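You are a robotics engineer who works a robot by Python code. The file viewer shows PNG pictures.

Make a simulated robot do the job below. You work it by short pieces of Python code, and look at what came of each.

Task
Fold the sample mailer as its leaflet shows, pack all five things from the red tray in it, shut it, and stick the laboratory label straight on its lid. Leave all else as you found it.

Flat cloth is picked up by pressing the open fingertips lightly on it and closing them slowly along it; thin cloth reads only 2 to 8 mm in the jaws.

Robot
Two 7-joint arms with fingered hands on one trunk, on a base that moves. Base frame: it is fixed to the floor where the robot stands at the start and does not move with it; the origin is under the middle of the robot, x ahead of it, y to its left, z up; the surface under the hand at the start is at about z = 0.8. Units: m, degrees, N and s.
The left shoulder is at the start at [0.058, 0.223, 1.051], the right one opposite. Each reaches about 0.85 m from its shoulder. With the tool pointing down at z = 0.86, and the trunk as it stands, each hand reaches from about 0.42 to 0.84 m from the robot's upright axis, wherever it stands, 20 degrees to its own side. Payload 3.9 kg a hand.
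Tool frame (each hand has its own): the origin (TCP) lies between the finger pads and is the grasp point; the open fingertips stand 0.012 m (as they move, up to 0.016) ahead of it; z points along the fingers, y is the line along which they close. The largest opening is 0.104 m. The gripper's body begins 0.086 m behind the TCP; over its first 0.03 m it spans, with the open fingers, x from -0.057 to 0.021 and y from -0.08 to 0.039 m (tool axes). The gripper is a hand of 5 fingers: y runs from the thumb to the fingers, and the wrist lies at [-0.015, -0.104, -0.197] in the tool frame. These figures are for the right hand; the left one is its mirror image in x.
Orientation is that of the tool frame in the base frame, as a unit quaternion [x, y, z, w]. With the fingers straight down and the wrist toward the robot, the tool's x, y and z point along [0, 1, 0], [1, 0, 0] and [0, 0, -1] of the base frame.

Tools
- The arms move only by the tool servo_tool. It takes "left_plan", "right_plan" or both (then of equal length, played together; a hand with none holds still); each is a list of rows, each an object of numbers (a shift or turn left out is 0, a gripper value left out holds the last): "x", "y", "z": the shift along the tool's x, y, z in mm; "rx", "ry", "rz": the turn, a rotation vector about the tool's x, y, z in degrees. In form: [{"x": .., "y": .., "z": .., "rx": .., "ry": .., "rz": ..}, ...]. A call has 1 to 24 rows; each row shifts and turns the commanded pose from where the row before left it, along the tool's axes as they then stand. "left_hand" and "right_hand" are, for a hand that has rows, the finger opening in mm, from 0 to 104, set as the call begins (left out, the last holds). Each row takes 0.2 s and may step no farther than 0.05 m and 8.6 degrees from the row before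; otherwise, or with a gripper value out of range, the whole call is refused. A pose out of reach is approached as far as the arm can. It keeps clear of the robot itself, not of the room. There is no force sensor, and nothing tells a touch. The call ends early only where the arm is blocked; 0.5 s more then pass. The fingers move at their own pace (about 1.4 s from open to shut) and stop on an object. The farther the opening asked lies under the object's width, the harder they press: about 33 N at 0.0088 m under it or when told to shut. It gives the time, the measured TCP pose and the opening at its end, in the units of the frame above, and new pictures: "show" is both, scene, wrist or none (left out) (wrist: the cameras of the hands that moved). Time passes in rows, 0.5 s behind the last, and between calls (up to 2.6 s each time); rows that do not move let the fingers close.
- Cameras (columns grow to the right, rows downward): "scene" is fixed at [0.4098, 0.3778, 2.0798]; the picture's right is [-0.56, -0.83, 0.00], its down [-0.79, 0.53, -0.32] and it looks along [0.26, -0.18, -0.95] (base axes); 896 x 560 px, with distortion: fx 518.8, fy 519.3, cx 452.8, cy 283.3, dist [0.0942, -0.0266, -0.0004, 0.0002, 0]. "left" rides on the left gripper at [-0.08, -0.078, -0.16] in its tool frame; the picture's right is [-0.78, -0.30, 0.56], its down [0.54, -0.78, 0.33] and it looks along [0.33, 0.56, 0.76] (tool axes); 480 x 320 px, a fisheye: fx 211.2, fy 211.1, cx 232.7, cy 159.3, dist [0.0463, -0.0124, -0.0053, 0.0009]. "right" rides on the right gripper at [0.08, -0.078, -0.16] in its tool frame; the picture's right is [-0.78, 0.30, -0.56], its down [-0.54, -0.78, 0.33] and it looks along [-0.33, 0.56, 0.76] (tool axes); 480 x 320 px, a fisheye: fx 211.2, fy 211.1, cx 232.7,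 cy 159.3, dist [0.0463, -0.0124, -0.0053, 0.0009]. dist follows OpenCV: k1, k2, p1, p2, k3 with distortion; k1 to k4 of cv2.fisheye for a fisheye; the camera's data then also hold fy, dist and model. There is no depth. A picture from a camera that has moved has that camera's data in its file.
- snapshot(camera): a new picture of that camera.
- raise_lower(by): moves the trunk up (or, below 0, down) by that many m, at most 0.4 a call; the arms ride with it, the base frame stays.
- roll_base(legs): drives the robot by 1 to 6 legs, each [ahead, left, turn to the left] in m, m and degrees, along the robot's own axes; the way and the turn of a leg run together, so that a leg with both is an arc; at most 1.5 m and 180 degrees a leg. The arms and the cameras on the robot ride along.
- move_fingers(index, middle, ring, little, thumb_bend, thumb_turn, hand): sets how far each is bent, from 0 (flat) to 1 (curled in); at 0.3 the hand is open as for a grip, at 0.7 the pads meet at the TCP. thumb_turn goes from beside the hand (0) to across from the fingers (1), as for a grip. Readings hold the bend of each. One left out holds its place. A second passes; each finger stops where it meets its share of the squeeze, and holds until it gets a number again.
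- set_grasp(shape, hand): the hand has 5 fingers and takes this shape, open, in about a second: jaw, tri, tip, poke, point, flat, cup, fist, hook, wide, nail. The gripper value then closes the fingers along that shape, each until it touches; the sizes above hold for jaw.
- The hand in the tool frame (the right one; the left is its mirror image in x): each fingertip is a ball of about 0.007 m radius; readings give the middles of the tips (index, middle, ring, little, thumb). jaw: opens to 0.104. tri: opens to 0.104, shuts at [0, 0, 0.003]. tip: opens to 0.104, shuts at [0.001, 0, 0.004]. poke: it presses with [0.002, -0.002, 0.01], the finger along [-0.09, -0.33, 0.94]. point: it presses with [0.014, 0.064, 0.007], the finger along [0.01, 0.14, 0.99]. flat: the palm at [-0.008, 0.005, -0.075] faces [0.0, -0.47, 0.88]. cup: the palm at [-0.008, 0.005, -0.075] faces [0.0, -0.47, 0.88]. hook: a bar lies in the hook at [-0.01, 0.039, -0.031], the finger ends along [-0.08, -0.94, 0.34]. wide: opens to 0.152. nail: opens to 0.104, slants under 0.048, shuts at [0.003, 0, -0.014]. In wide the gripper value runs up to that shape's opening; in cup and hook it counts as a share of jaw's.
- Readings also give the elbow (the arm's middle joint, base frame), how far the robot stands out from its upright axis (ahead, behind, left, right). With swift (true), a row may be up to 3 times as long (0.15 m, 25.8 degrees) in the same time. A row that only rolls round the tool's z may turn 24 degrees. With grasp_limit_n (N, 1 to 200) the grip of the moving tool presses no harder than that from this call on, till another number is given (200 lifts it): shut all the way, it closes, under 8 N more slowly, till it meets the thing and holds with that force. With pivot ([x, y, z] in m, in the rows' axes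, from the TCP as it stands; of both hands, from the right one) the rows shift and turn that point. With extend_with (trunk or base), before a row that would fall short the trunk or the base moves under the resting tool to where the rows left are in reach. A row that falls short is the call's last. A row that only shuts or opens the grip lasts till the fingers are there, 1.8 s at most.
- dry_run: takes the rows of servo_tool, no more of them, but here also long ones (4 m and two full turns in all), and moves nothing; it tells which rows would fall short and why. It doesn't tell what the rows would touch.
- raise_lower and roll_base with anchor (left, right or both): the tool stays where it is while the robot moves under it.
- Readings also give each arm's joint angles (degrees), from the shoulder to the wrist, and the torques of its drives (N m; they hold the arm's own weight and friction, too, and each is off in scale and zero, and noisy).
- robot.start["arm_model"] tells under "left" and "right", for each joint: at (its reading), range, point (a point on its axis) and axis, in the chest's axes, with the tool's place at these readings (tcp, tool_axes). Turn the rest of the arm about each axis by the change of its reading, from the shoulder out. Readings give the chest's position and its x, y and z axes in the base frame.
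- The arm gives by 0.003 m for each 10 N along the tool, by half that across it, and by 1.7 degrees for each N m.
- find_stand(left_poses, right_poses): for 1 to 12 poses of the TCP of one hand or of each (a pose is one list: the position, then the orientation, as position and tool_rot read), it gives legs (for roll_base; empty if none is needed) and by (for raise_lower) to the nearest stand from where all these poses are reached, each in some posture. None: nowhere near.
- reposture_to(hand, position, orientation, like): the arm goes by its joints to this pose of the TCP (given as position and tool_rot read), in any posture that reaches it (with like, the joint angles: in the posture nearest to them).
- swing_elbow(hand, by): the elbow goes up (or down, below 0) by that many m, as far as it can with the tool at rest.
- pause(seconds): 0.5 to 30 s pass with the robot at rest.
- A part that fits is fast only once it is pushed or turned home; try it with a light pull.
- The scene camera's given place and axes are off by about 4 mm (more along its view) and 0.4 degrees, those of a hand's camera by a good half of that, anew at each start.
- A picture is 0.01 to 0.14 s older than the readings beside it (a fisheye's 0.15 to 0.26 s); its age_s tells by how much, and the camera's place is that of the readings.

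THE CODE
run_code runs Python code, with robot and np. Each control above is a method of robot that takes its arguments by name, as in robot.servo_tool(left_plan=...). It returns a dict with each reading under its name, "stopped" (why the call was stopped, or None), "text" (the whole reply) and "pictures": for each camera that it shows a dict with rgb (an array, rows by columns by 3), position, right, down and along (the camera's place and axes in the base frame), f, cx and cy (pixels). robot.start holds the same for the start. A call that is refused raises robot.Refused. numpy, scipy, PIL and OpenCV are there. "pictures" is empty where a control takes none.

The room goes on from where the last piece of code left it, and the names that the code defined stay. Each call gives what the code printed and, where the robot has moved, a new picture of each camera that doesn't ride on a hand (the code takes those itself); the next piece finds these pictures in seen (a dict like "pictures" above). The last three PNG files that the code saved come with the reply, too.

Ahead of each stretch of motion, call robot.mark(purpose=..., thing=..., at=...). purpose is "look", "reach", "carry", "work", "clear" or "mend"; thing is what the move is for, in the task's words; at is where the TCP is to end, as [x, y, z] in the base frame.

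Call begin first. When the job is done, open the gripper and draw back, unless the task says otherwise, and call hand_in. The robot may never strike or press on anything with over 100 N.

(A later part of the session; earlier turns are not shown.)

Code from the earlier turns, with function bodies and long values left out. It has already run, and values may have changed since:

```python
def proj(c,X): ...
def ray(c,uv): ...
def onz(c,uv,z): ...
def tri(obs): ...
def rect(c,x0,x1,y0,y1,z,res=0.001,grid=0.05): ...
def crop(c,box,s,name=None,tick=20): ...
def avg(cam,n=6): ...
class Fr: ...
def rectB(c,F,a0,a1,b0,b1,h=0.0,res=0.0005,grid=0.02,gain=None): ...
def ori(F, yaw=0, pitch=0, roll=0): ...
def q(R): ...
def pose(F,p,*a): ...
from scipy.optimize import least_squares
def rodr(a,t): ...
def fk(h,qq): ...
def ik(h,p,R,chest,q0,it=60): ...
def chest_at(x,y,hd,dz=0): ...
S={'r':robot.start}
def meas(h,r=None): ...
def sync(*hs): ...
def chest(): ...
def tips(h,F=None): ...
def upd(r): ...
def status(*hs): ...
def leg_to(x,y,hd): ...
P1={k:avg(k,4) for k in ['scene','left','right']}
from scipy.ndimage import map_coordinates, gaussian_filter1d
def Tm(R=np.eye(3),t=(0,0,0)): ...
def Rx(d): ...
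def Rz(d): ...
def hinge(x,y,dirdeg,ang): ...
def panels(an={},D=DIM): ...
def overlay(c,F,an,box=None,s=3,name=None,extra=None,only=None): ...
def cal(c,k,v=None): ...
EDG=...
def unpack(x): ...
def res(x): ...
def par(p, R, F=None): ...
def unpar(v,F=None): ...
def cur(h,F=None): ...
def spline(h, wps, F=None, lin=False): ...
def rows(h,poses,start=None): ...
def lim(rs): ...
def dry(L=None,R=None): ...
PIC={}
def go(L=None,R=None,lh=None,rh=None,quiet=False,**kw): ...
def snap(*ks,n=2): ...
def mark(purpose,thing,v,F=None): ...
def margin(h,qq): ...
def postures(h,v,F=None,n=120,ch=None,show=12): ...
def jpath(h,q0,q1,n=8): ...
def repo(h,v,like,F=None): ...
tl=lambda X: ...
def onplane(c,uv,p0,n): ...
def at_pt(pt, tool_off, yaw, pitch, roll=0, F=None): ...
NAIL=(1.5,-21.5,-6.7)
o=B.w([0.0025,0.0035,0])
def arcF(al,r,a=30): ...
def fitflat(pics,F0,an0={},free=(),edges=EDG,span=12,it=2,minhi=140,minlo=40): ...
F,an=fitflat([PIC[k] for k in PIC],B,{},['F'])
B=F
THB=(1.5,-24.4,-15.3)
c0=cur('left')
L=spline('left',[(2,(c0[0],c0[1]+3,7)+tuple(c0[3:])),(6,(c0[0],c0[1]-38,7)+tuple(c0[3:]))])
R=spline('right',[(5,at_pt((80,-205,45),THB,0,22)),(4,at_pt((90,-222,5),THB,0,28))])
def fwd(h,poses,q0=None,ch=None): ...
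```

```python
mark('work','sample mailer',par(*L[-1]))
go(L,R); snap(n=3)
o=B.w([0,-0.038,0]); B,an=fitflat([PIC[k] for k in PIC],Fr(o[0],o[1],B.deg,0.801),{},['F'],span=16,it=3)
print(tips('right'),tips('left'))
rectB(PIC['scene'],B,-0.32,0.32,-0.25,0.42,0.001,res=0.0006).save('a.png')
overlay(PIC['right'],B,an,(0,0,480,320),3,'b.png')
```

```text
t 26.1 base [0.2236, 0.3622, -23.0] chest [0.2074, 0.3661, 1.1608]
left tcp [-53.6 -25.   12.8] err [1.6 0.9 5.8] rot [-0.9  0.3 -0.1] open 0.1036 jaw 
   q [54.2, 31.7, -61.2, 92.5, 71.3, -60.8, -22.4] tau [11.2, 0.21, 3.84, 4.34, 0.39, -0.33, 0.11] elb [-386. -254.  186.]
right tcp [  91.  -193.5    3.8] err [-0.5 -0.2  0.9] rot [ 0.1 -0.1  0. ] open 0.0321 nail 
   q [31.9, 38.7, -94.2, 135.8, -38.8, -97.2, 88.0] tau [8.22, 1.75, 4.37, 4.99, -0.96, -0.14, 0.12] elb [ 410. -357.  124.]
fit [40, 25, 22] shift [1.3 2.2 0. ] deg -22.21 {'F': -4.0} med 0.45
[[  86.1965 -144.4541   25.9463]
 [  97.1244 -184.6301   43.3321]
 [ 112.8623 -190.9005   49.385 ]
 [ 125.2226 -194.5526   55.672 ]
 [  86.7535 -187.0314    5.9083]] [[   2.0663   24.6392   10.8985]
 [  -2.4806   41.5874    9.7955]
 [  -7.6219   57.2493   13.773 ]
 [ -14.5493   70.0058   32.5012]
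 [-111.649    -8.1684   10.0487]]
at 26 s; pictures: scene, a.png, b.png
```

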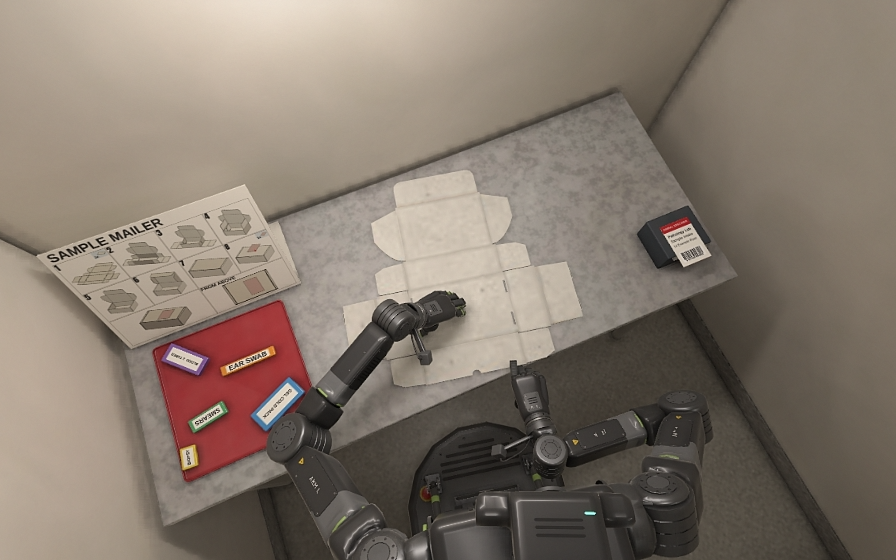

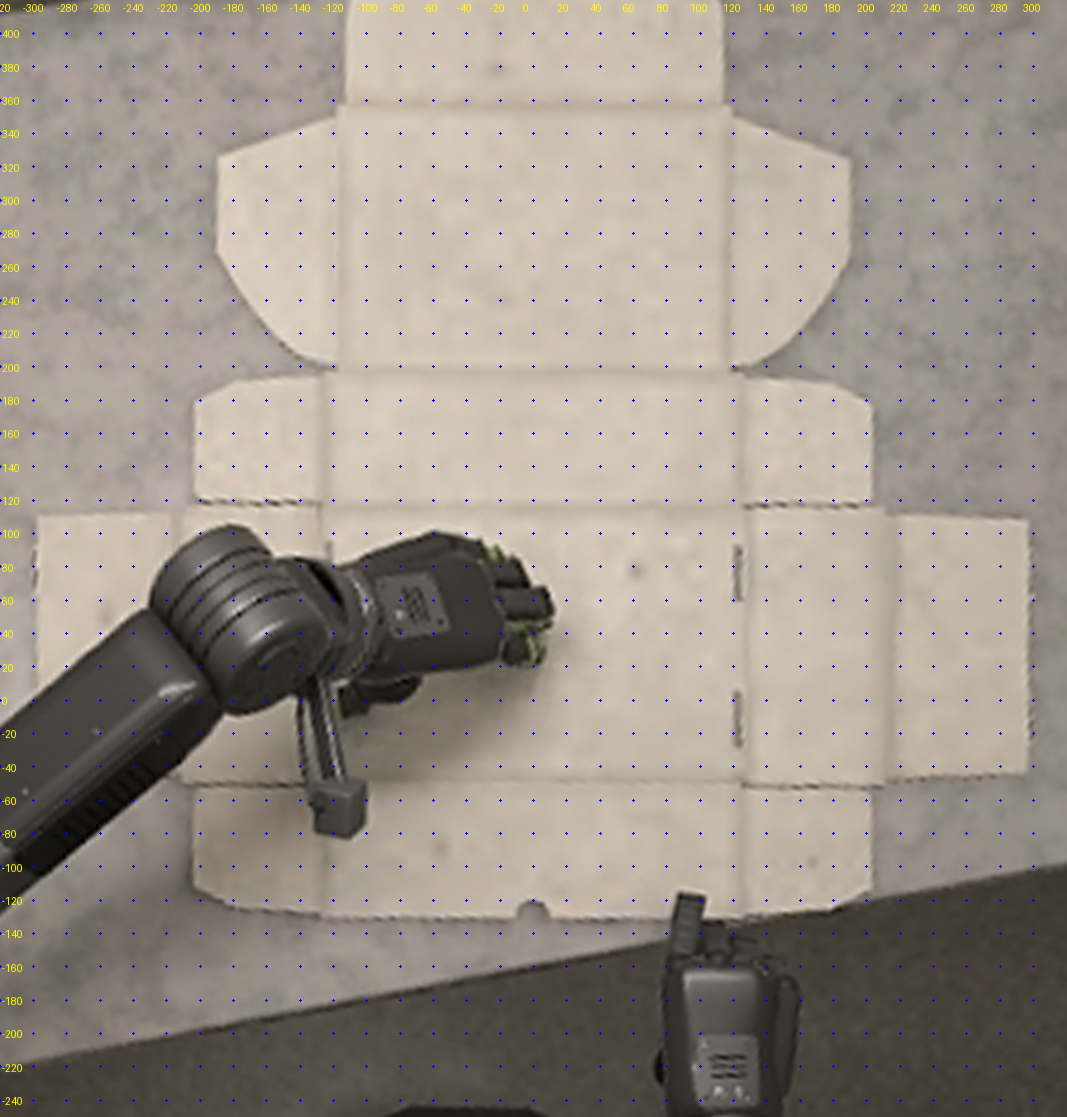

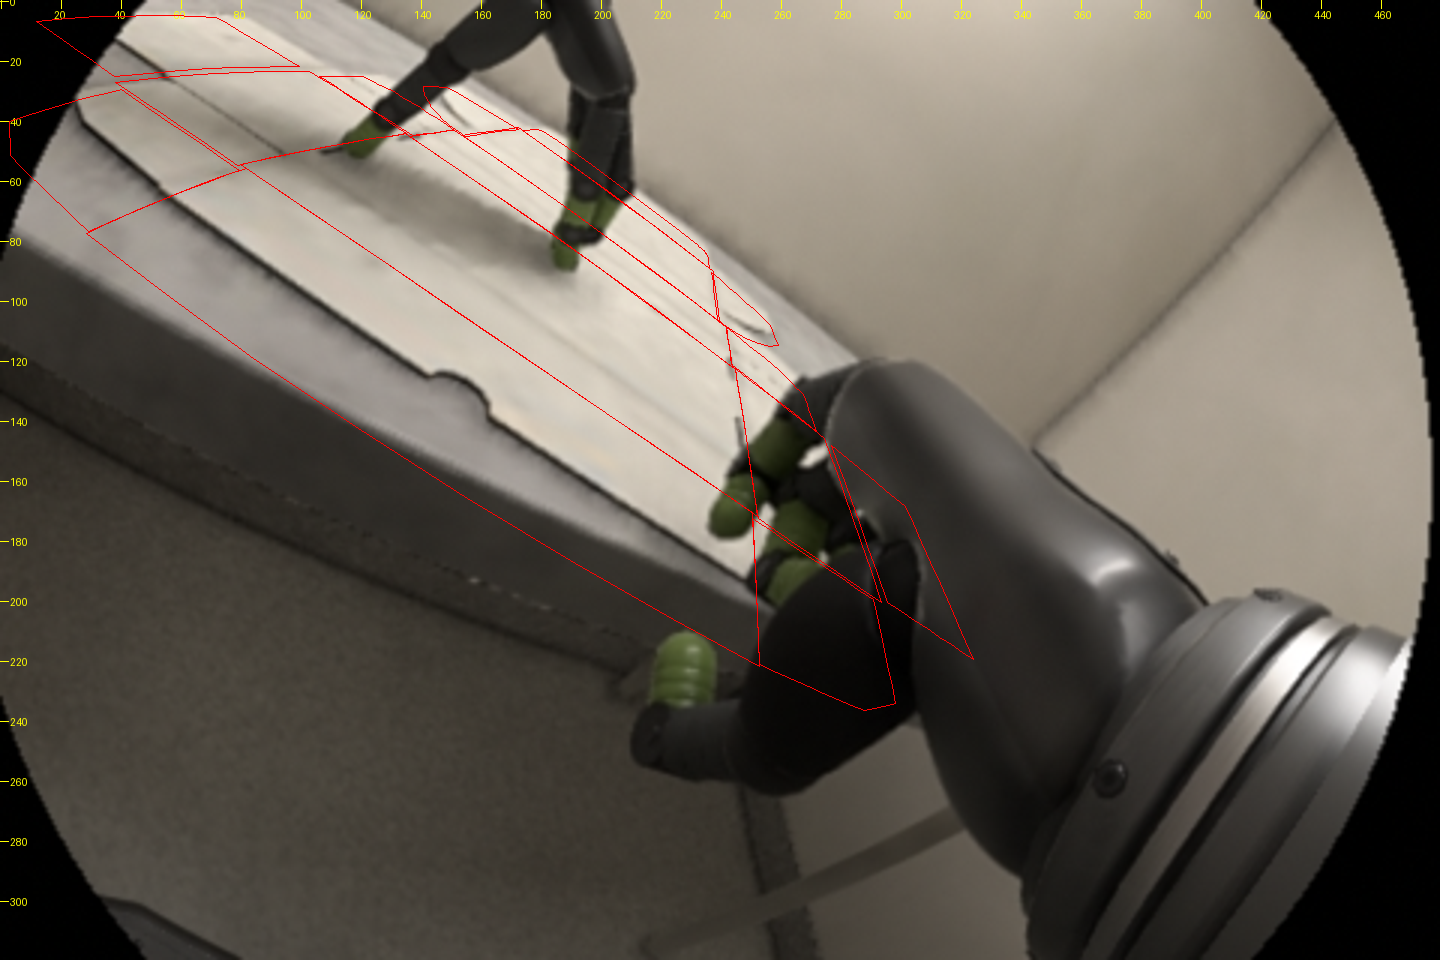

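```python
snap(n=8)
o=B.w([0,0.031,0]); B,an=fitflat([PIC[k] for k in PIC],Fr(o[0],o[1],B.deg,0.801),{},['F'],span=10,it=3)
print(B.o,tips('right'),tips('left'))
crop(PIC['right'],(100,10,260,200),7,'a.png'); crop(PIC['left'],(0,0,480,320),3,'b.png')
TE=np.array([[0.6595,0.9659,0.801],[0.3668,-0.4088,0.801]])
rectB(PIC['scene'],B,-0.32,0.32,-0.25,0.1,0.0,res=0.0004).save('c.png')
```

```text
fit [89, 53, 58] shift [-0.3  4.3  0. ] deg -22.33 {'F': -0.3} med 0.3
[0.688  0.1585 0.801 ] [[  86.8511 -179.5687   25.9463]
 [  97.8656 -219.721    43.3321]
 [ 113.6171 -225.9575   49.385 ]
 [ 125.9852 -229.5829   55.672 ]
 [  87.5    -222.1446    5.9083]] [[   2.3565  -10.6572   10.8985]
 [  -2.227     6.2811    9.7955]
 [  -7.4021   21.9319   13.773 ]
 [ -14.3569   34.6734   32.5012]
 [-111.2878  -43.71     10.0487]]
at 26 s; pictures: a.png, b.png, c.png
```

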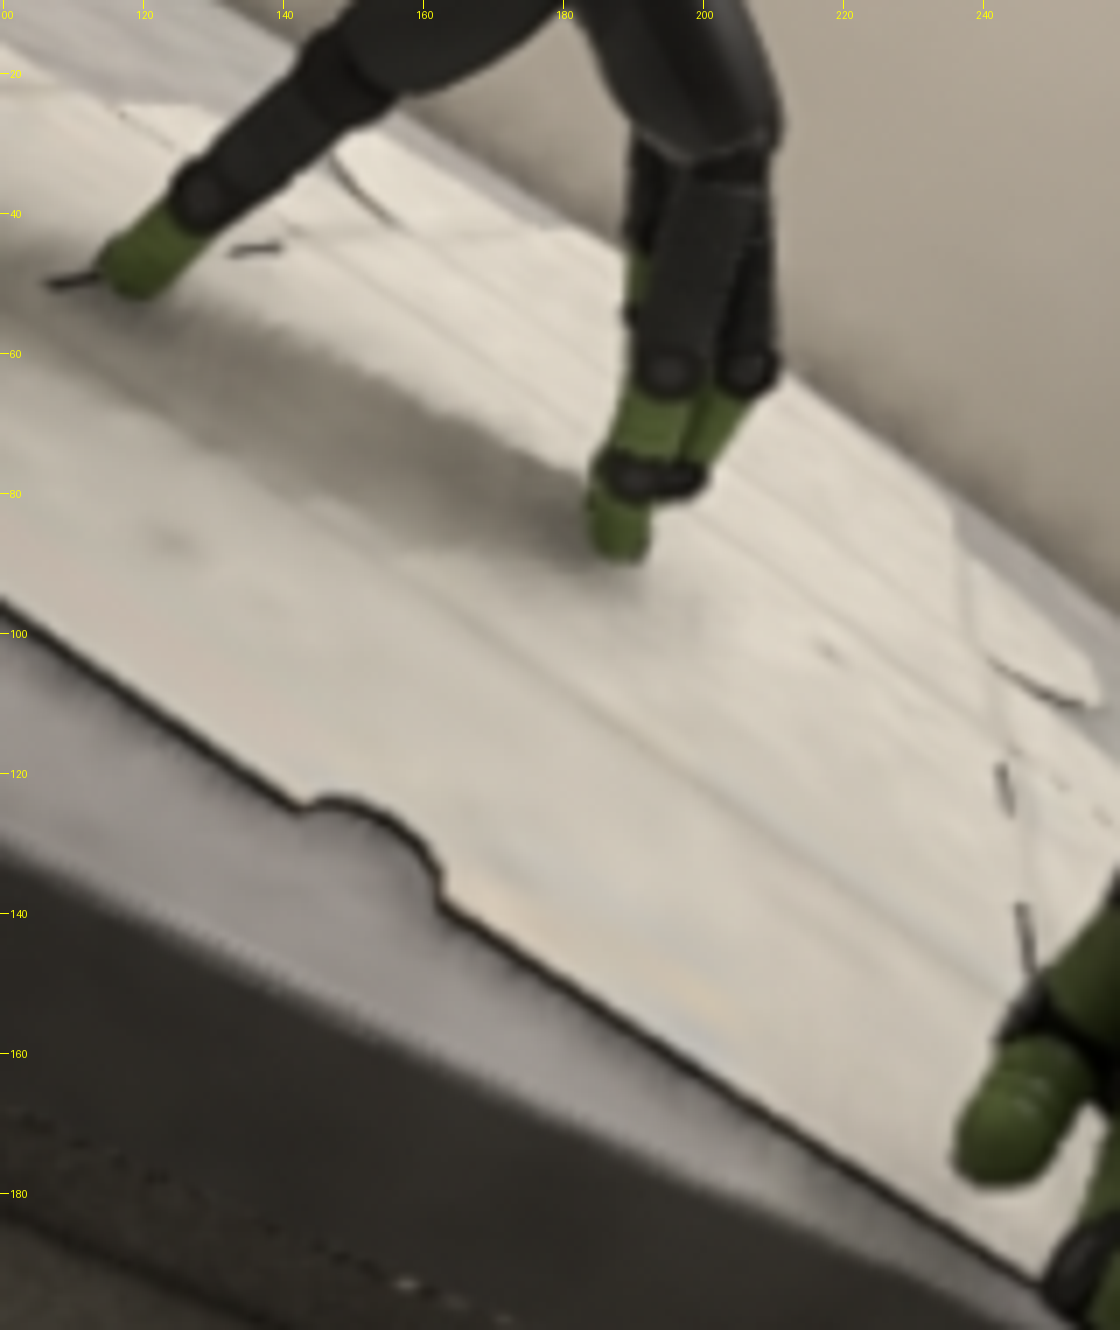

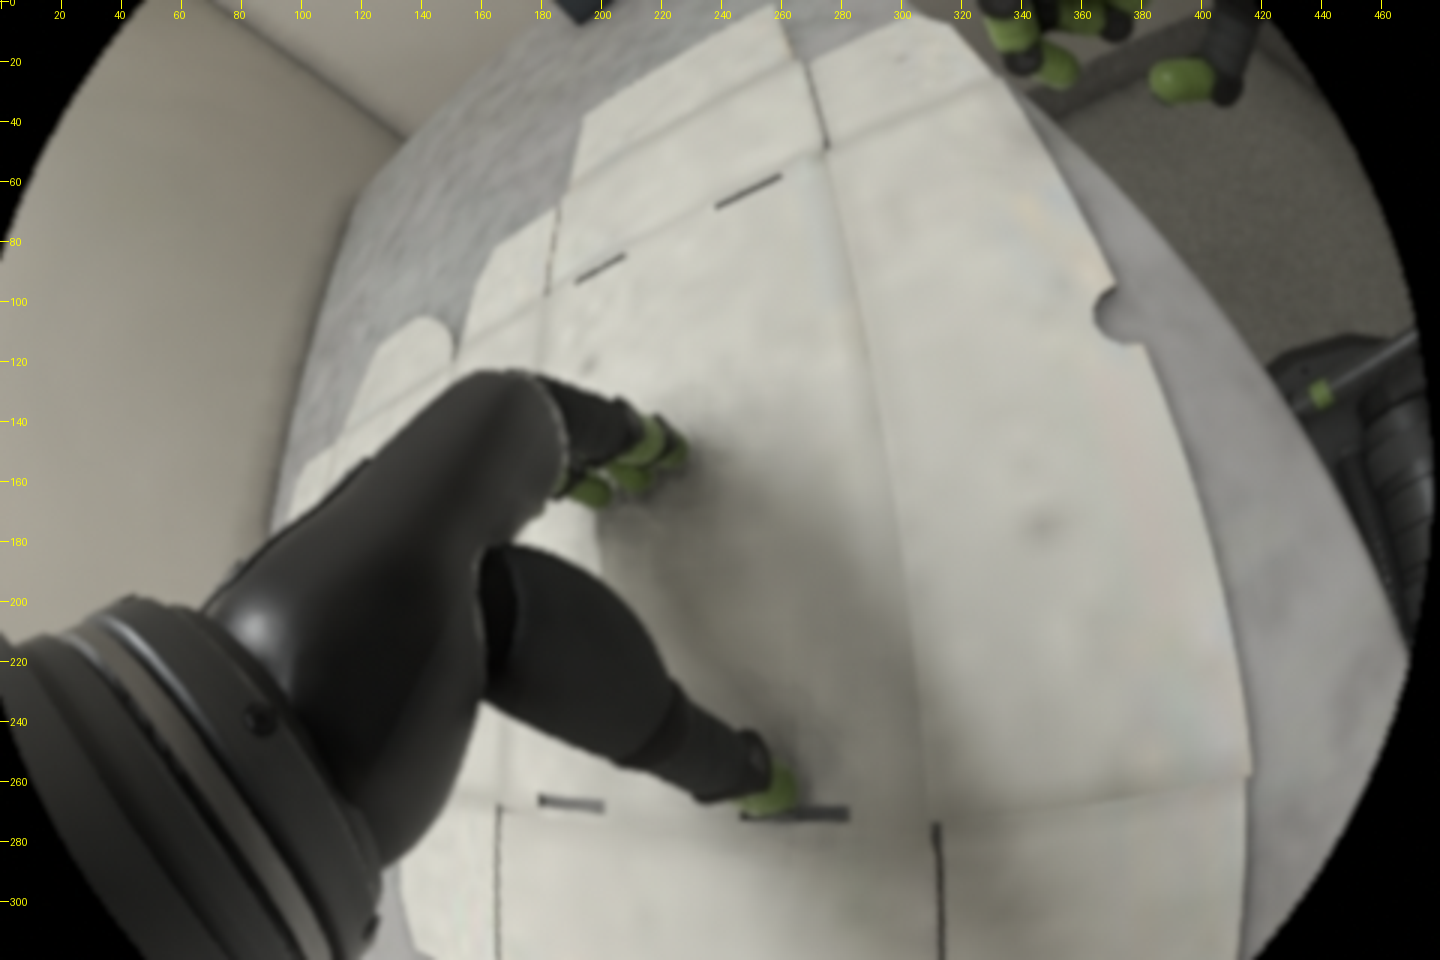

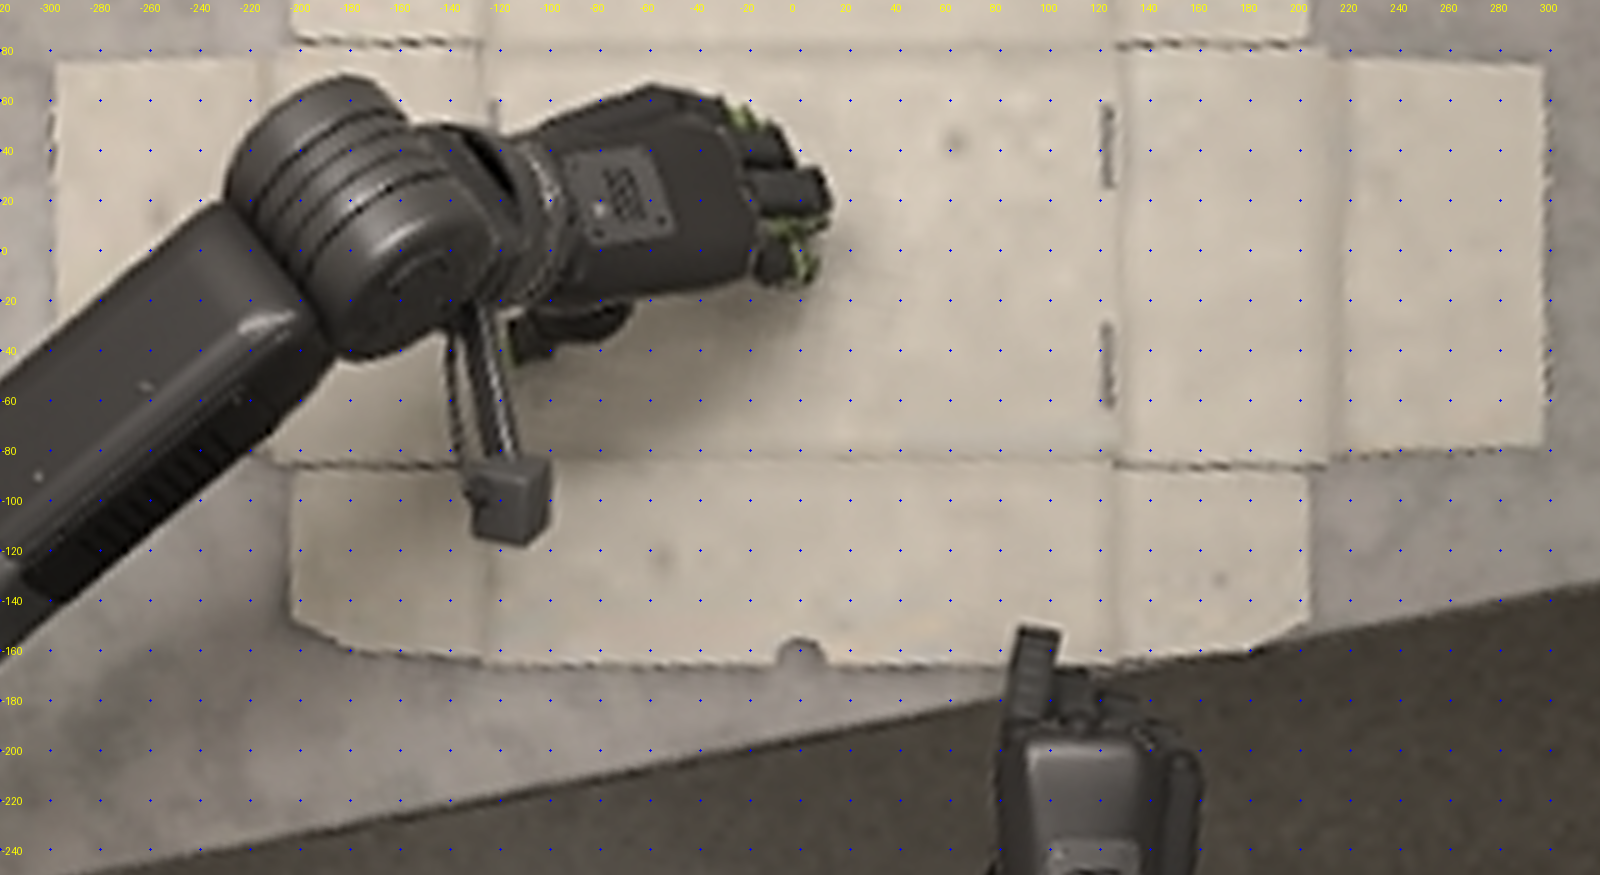

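```python
def jac(h,qq):
    cp,cR=chest(); P_,R_,pts,axs=fk(h,qq); J=np.r_[np.cross(axs,P_-pts).T,axs.T]
    M=B.R.T@cR; return np.r_[M@J[:3],M@J[3:]]
q0=[56.7,27.5,-59.6,82.7,74.1,-61.9,-28.8]; t0=np.array([15.52,-0.83,6.3,5.07,0.33,0.48,0.2])
W=1/np.array([.6,.6,.4,.4,.1,.1,.05])
for n,t in [('press',[12.32,0.24,4.58,3.98,0.02,0.26,0.21]),('push1',[11.71,0.45,3.86,4.23,0.26,-0.53,0.06]),('push2',[10.07,0.52,3.04,3.69,0.12,-0.58,0.08]),('drag',[11.2,0.21,3.84,4.34,0.39,-0.33,0.11])]:
    J=jac('left',q0); A=np.r_[J.T*W[:,None],np.diag([0,0,0,3,3,3])]; w=np.linalg.lstsq(A,np.r_[-(np.array(t)-t0)*W,np.zeros(6)],rcond=None)[0]; print(n,w.round(2))
print(S['r']['left_fingertips'],S['r']['left_bend'])
```

```text
press [ 0.08 -0.24  6.02 -0.1   0.24 -0.1 ]
push1 [ 1.83  2.88  5.43 -0.11  0.17  0.13]
push2 [ 1.19  2.42  8.62 -0.13  0.24  0.07]
drag [ 1.05  2.74  6.16 -0.13  0.31  0.09]
[[-0.0058, 0.0582, 0.0028], [0.0117, 0.0594, 0.004], [0.0282, 0.0597, 0.0001], [0.0426, 0.0576, -0.0186], [0.0002, -0.06, 0.0018]] [0.3, 0.3, 0.3, 0.3, 0.3, 0.97]
at 26 s; pictures: none, as the robot has not moved
```

```python
IDX=(2.4,22.6,-13.1)
c0=cur('left'); print(c0)
L=spline('left',[(3,(c0[0],c0[1],16)+tuple(c0[3:]))])
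R=spline('right',[(3,at_pt((130,-130,50),IDX,3,18)),(5,at_pt((240,75,40),IDX,10,-5)),(3,at_pt((250,96,12),IDX,10,-8)),(2,at_pt((250,94,6),IDX,10,-8))])
R2=[unpar(at_pt((250-0.1*(94-b),b,5.8),IDX,10,-8)) for b in (88,81,73,64,55,46,39,36)]
dry(L,R+R2); fwd('right',R+R2)
mark('work','sample mailer',par(*R2[-1]))
go(L,R+R2); print(tips('right')); snap(n=3)
rectB(PIC['scene'],B,-0.34,0.34,-0.26,0.42,0.001,res=0.0006).save('a.png')
```

```text
[-56.1322 -25.1425   7.     -71.0198   0.       0.    ]
left 3 (np.float64(3.0), np.float64(0.0))
   every row is in reach
left fingertips at the last pose, as now bent (base frame): [[0.677, 0.162, 0.816], [0.694, 0.16, 0.815], [0.711, 0.158, 0.819], [0.726, 0.16, 0.838], [0.69, 0.279, 0.817]]
right 21 (np.float64(58.4), np.float64(5.8))
   every row is in reach
right fingertips at the last pose, as now bent (base frame): [[0.629, -0.082, 0.808], [0.605, -0.088, 0.844], [0.6, -0.103, 0.853], [0.597, -0.115, 0.86], [0.583, -0.072, 0.815]]
[(0, 5), (0, 4), (0, 4), (0, 9), (0, 19), (0, 33), (0, 46), (0, 55), (0, 59), (0, 60), (0, 60), (0, 61), (0, 61), (0, 61), (0, 61), (0, 60), (0, 57), (0, 55), (0, 53), (0, 51), (0, 50)] [ 66.  52. -80.  94.  55. -56.  38.] elb [ 461. -294.  265.]
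Traceback (most recent call last):
  File "code27", line 9, in <module>
    go(L,R+R2); print(tips('right')); snap(n=3)
    ~~^^^^^^^^
  File "code10", line 40, in go
    pl[h]=list(ps)+[ps[-1]]*(n-len(ps)); a,b=lim(rows(h,pl[h])); assert a<=50 and b<=8.6,(h,a,b)
                                                                        ^^^^^^^^^^^^^^^^
AssertionError: ('right', np.float64(58.4), np.float64(5.8))
at 26 s; pictures: scene
```

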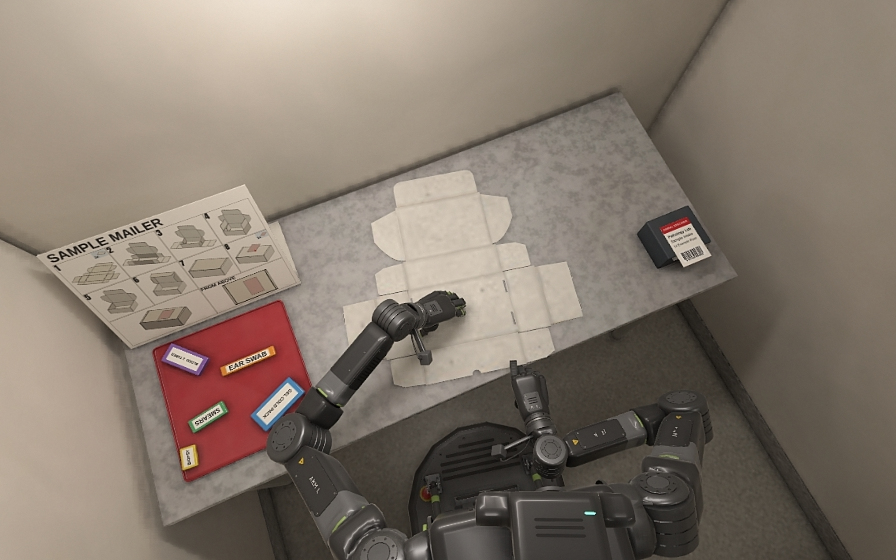

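```python
R=spline('right',[(3,at_pt((130,-130,50),IDX,3,18)),(7,at_pt((240,75,40),IDX,10,-5)),(3,at_pt((250,96,12),IDX,10,-8)),(2,at_pt((250,94,6),IDX,10,-8))])
go(L,R+R2); print(tips('right')); snap(n=3)
rectB(PIC['scene'],B,-0.34,0.34,-0.26,0.42,0.001,res=0.0006).save('a.png')
```

```text
t 31.9 base [0.2237, 0.3622, -23.0] chest [0.2101, 0.3641, 1.1599]
left tcp [-54.4 -24.3  18. ] err [1.7 0.8 2. ] rot [0.  0.  0.2] open 0.1036 jaw 
   q [55.1, 31.7, -61.2, 93.2, 71.6, -62.3, -21.6] tau [13.89, 0.26, 6.61, 4.73, 0.32, 0.58, 0.19] elb [-386. -244.  188.]
right tcp [250.7  12.8  -4.1] err [-0.   0.2 -0.1] rot [ 0.   0.1 -0.1] open 0.0323 nail 
   q [64.6, 52.1, -77.5, 95.3, 54.3, -57.5, 38.1] tau [15.25, 3.74, 8.36, 1.77, -0.36, 0.31, 0.18] elb [ 464. -298.  256.]
[[244.1812  36.2339   5.7304]
 [259.2674  16.2716  43.2764]
 [275.0923  17.6171  51.7264]
 [287.1767  20.5728  58.8588]
 [253.1425  -9.1344  14.4514]]
at 32 s; pictures: scene, a.png
```

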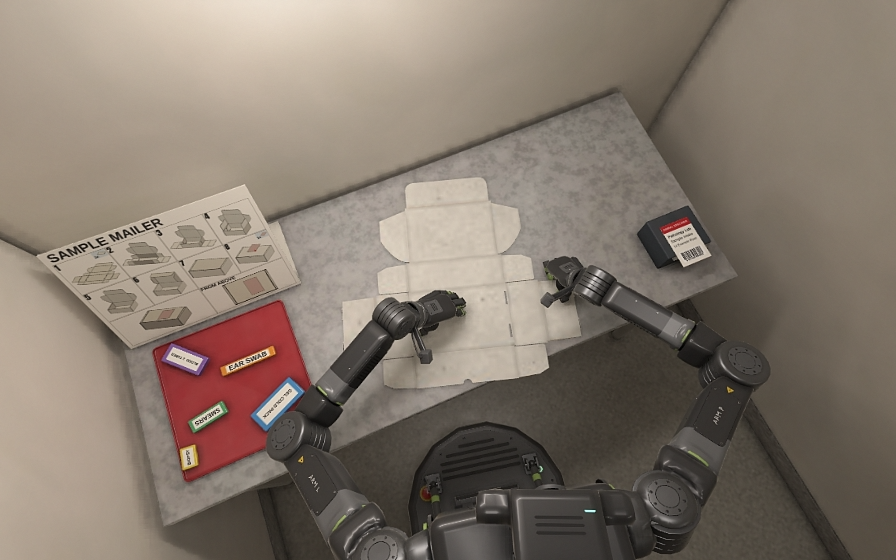

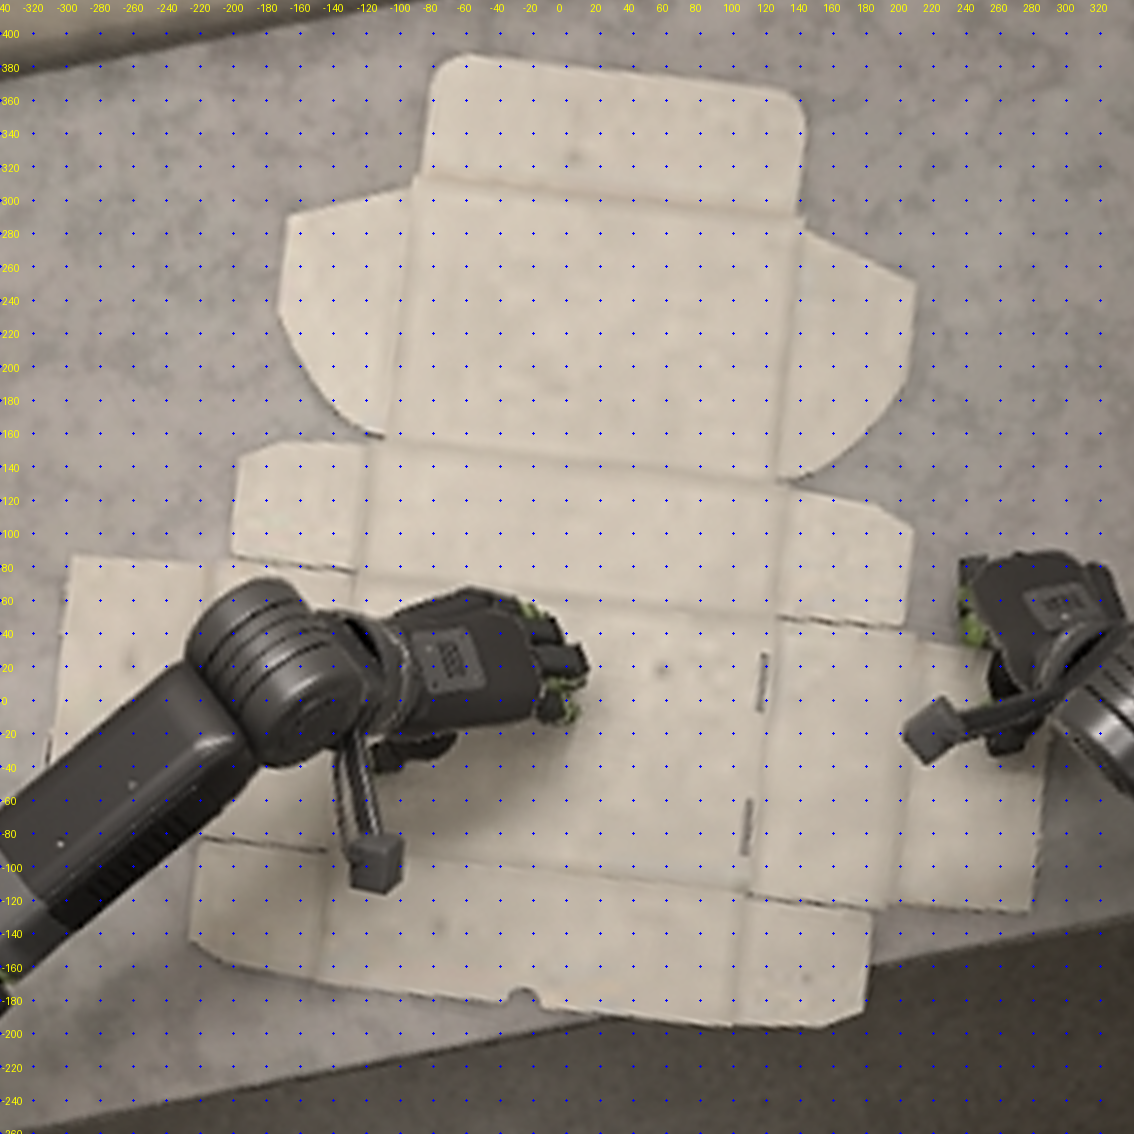

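```python
o=B.w([-0.007,-0.019,0]); B,an=fitflat([PIC[k] for k in PIC],Fr(o[0],o[1],B.deg-5.8,0.801),{},['F'],span=10,it=3)
# table edge from the scene picture
def edgefit(c,F,p0,p1,span=12,n=20):
    G=c['rgb'].astype(float).mean(2); p0=np.array(p0,float);p1=np.array(p1,float); e=(p1-p0)/np.linalg.norm(p1-p0); nn=np.array([e[1],-e[0],0]); out=[]
    for t in np.linspace(0,1,n):
        ss=np.arange(-span,span,.25); X=p0+(p1-p0)*t+ss[:,None]*nn; g=map_coordinates(G,proj(c,F.w(X/1000))[:,::-1].T,order=3); out.append(X[abs(gaussian_filter1d(g,3,order=1)).argmax()])
    return np.array(out)
c=cal(P1['scene'],'scene'); te=B.l(TE)*1000; print(te)
E=np.r_[edgefit(c,B,te[0]*.66+te[1]*.34,te[0]*.52+te[1]*.48),edgefit(c,B,te[0]*.27+te[1]*.73,te[0]*.19+te[1]*.81)]
k=np.polyfit(E[:,0],E[:,1],1); print(k,np.abs(np.polyval(k,E[:,0])-E[:,1]).round(1), 'edge b at a=116',np.polyval(k,116))
TEW=B.w(np.array([[-500,np.polyval(k,-500),0],[500,np.polyval(k,500),0]])/1000); print(TEW)
print(cur('left'),cur('right'))
overlay(PIC['left'],B,{},None,3,'a.png',extra=B.w(np.array([[a,np.polyval(k,a),0] for a in range(-100,300,20)])/1000))
```

```text
fit [76, 45, 27] shift [-1.3 -0.8  0. ] deg -28.22 {'F': -3.7} med 0.35
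[[-691.6006 -386.4372    0.    ]
 [ 658.1095    5.6804    0.    ]]
[   0.3036 -180.4594] [0.1 0.7 0.7 0.2 0.2 0.6 0.2 0.5 0.7 0.5 0.1 0.  0.1 0.2 0.7 0.  0.6 0.2 0.2 0.3 0.3 0.7 0.6 0.3 0.7 0.1 0.9 0.3 0.1 0.1 0.3 0.5 0.7 0.3 0.  4.2 0.7 0.2 0.2
 0.4] edge b at a=116 -145.24600432679512
[[ 0.6167  0.7714  0.801 ]
 [ 0.4113 -0.2532  0.801 ]]
[-46.9127 -10.3058  16.     -65.1305   0.       0.    ] [254.4954  58.7086  -4.0272  15.8893  -8.       0.    ]
at 32 s; pictures: a.png
```

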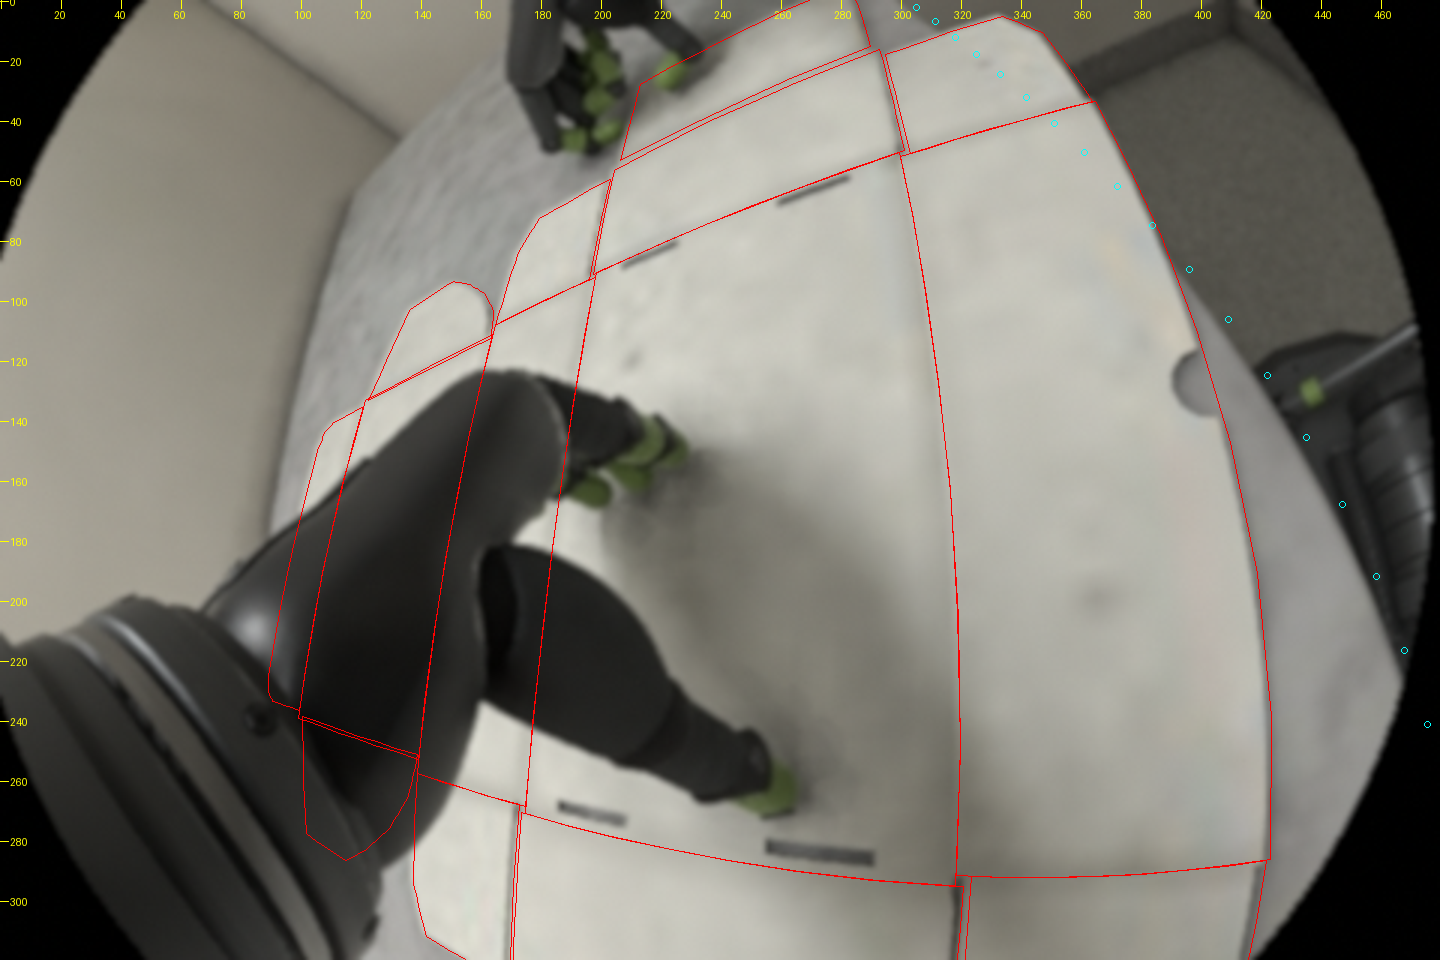

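```python
def onF(al,r,a,off=8.5):
    t=np.radians(al); return (a,-81-r*np.cos(t)-off*np.sin(t),r*np.sin(t)-off*np.cos(t))
L=spline('left',[(5,(-45,22,16,-68,0,0)),(4,(-45,22,3,-68,0,0))])
R=spline('right',[(2,at_pt((245,80,35),IDX,14,-4)),(8,at_pt((135,-175,25),THB,10,20)),(3,at_pt((116,-182,-12),THB,10,28)),(3,at_pt((116,-157,-13),THB,10,28))])
R2=[unpar(at_pt(onF(al,r,a),THB,10,pt)) for al,r,a,pt in [(0,75.5,116,28),(5,75,116,27),(12,74.5,115,25),(22,74,113,22),(34,74,110,18),(47,74,107,14),(60,74,104,10)]]
dry(L,R+R2); fwd('right',R+R2)
```

```text
left 9 (np.float64(9.8), np.float64(0.9))
   every row is in reach
left fingertips at the last pose, as now bent (base frame): [[0.702, 0.146, 0.803], [0.719, 0.143, 0.802], [0.736, 0.14, 0.806], [0.751, 0.141, 0.825], [0.721, 0.262, 0.804]]
right 23 (np.float64(42.1), np.float64(4.0))
   every row is in reach
right fingertips at the last pose, as now bent (base frame): [[0.558, 0.127, 0.868], [0.524, 0.127, 0.896], [0.515, 0.113, 0.903], [0.509, 0.102, 0.91], [0.514, 0.142, 0.861]]
[(0, 46), (0, 43), (0, 40), (0, 33), (0, 25), (0, 16), (0, 10), (0, 5), (0, 3), (0, 3), (0, 5), (0, 9), (0, 11), (0, 12), (0, 12), (0, 13), (0, 13), (0, 11), (0, 10), (0, 8), (0, 7), (0, 7), (0, 9)] [ 49.  38. -77. 135.   8. -94.  77.] elb [ 438. -227.  173.]
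at 32 s; pictures: scene
```

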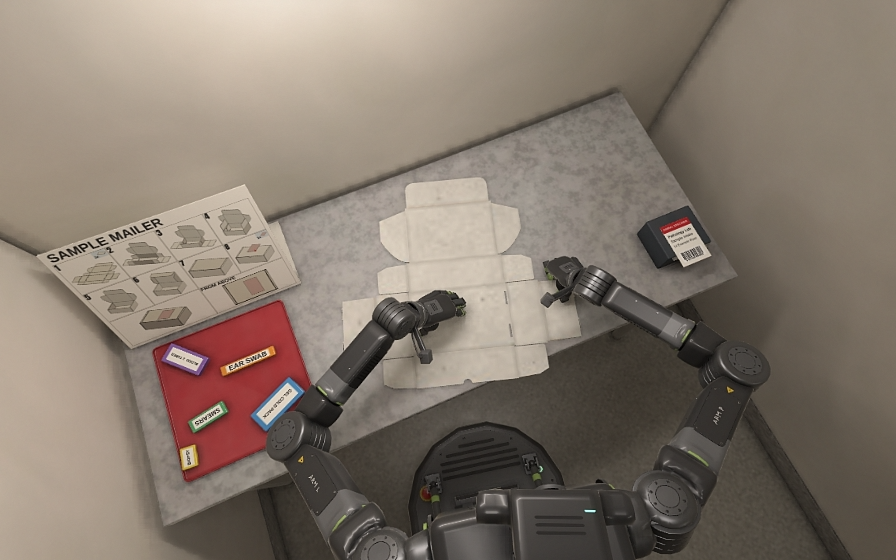

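```python
R=spline('right',[(2,at_pt((245,80,35),IDX,14,-4)),(8,at_pt((135,-175,25),THB,10,22)),(3,at_pt((116,-182,-11),THB,10,32)),(3,at_pt((116,-157,-12),THB,10,32))])
R2=[unpar(at_pt(onF(al,r,a),THB,10,pt)) for al,r,a,pt in [(0,75.5,116,32),(5,75,116,30),(12,74.5,115,27),(22,74,113,23),(34,74,110,19),(47,74,107,14),(60,74,104,10)]]
mark('reach','front wall of the sample mailer',par(*R[-1])); go(L,R,quiet=True)
mark('work','front wall of the sample mailer',par(*R2[-1])); go(None,R2); status('left'); print(tips('right'),tips('left'))
snap(n=2)
overlay(PIC['left'],B,{'F':60},None,3,'a.png'); overlay(PIC['right'],B,{'F':60},None,3,'b.png')
```

```text
t 38.5 base [0.2236, 0.3621, -23.0] chest [0.2083, 0.3661, 1.1591]
right tcp [ 103.5 -100.5   47.5] err [ 2.6 -1.7 -1.5] rot [-0.2  0.2 -0.1] open 0.0332 nail 
   q [49.0, 38.7, -77.0, 135.0, 7.8, -93.2, 77.4] tau [14.09, 0.31, 8.09, 3.7, -1.68, 0.64, 0.34] elb [ 439. -229.  174.]
t 38.5 base [0.2236, 0.3621, -23.0] chest [0.2083, 0.3661, 1.1591]
left tcp [-42.1  24.2  12.8] err [2.9 2.2 9.8] rot [-0.4  0.5 -0.1] open 0.0956 jaw 
   q [57.5, 26.8, -60.8, 82.4, 75.3, -62.5, -31.0] tau [7.22, 0.74, 1.04, 2.72, -0.03, -0.78, -0.04] elb [-327. -242.  189.]
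[[  97.6472  -81.2879   64.3891]
 [ 114.6474 -111.6524   93.1081]
 [ 130.9244 -112.8013  100.683 ]
 [ 143.4051 -112.0522  107.7052]
 [ 107.9494 -128.0063   58.4535]] [[ 14.0331  40.7964  10.3915]
 [  9.9541  58.7932   9.6673]
 [  2.5947  72.8233  13.3886]
 [ -4.8506  85.1698  32.1926]
 [-94.3907   2.3859  10.5672]]
at 42 s; pictures: scene, a.png, b.png
```

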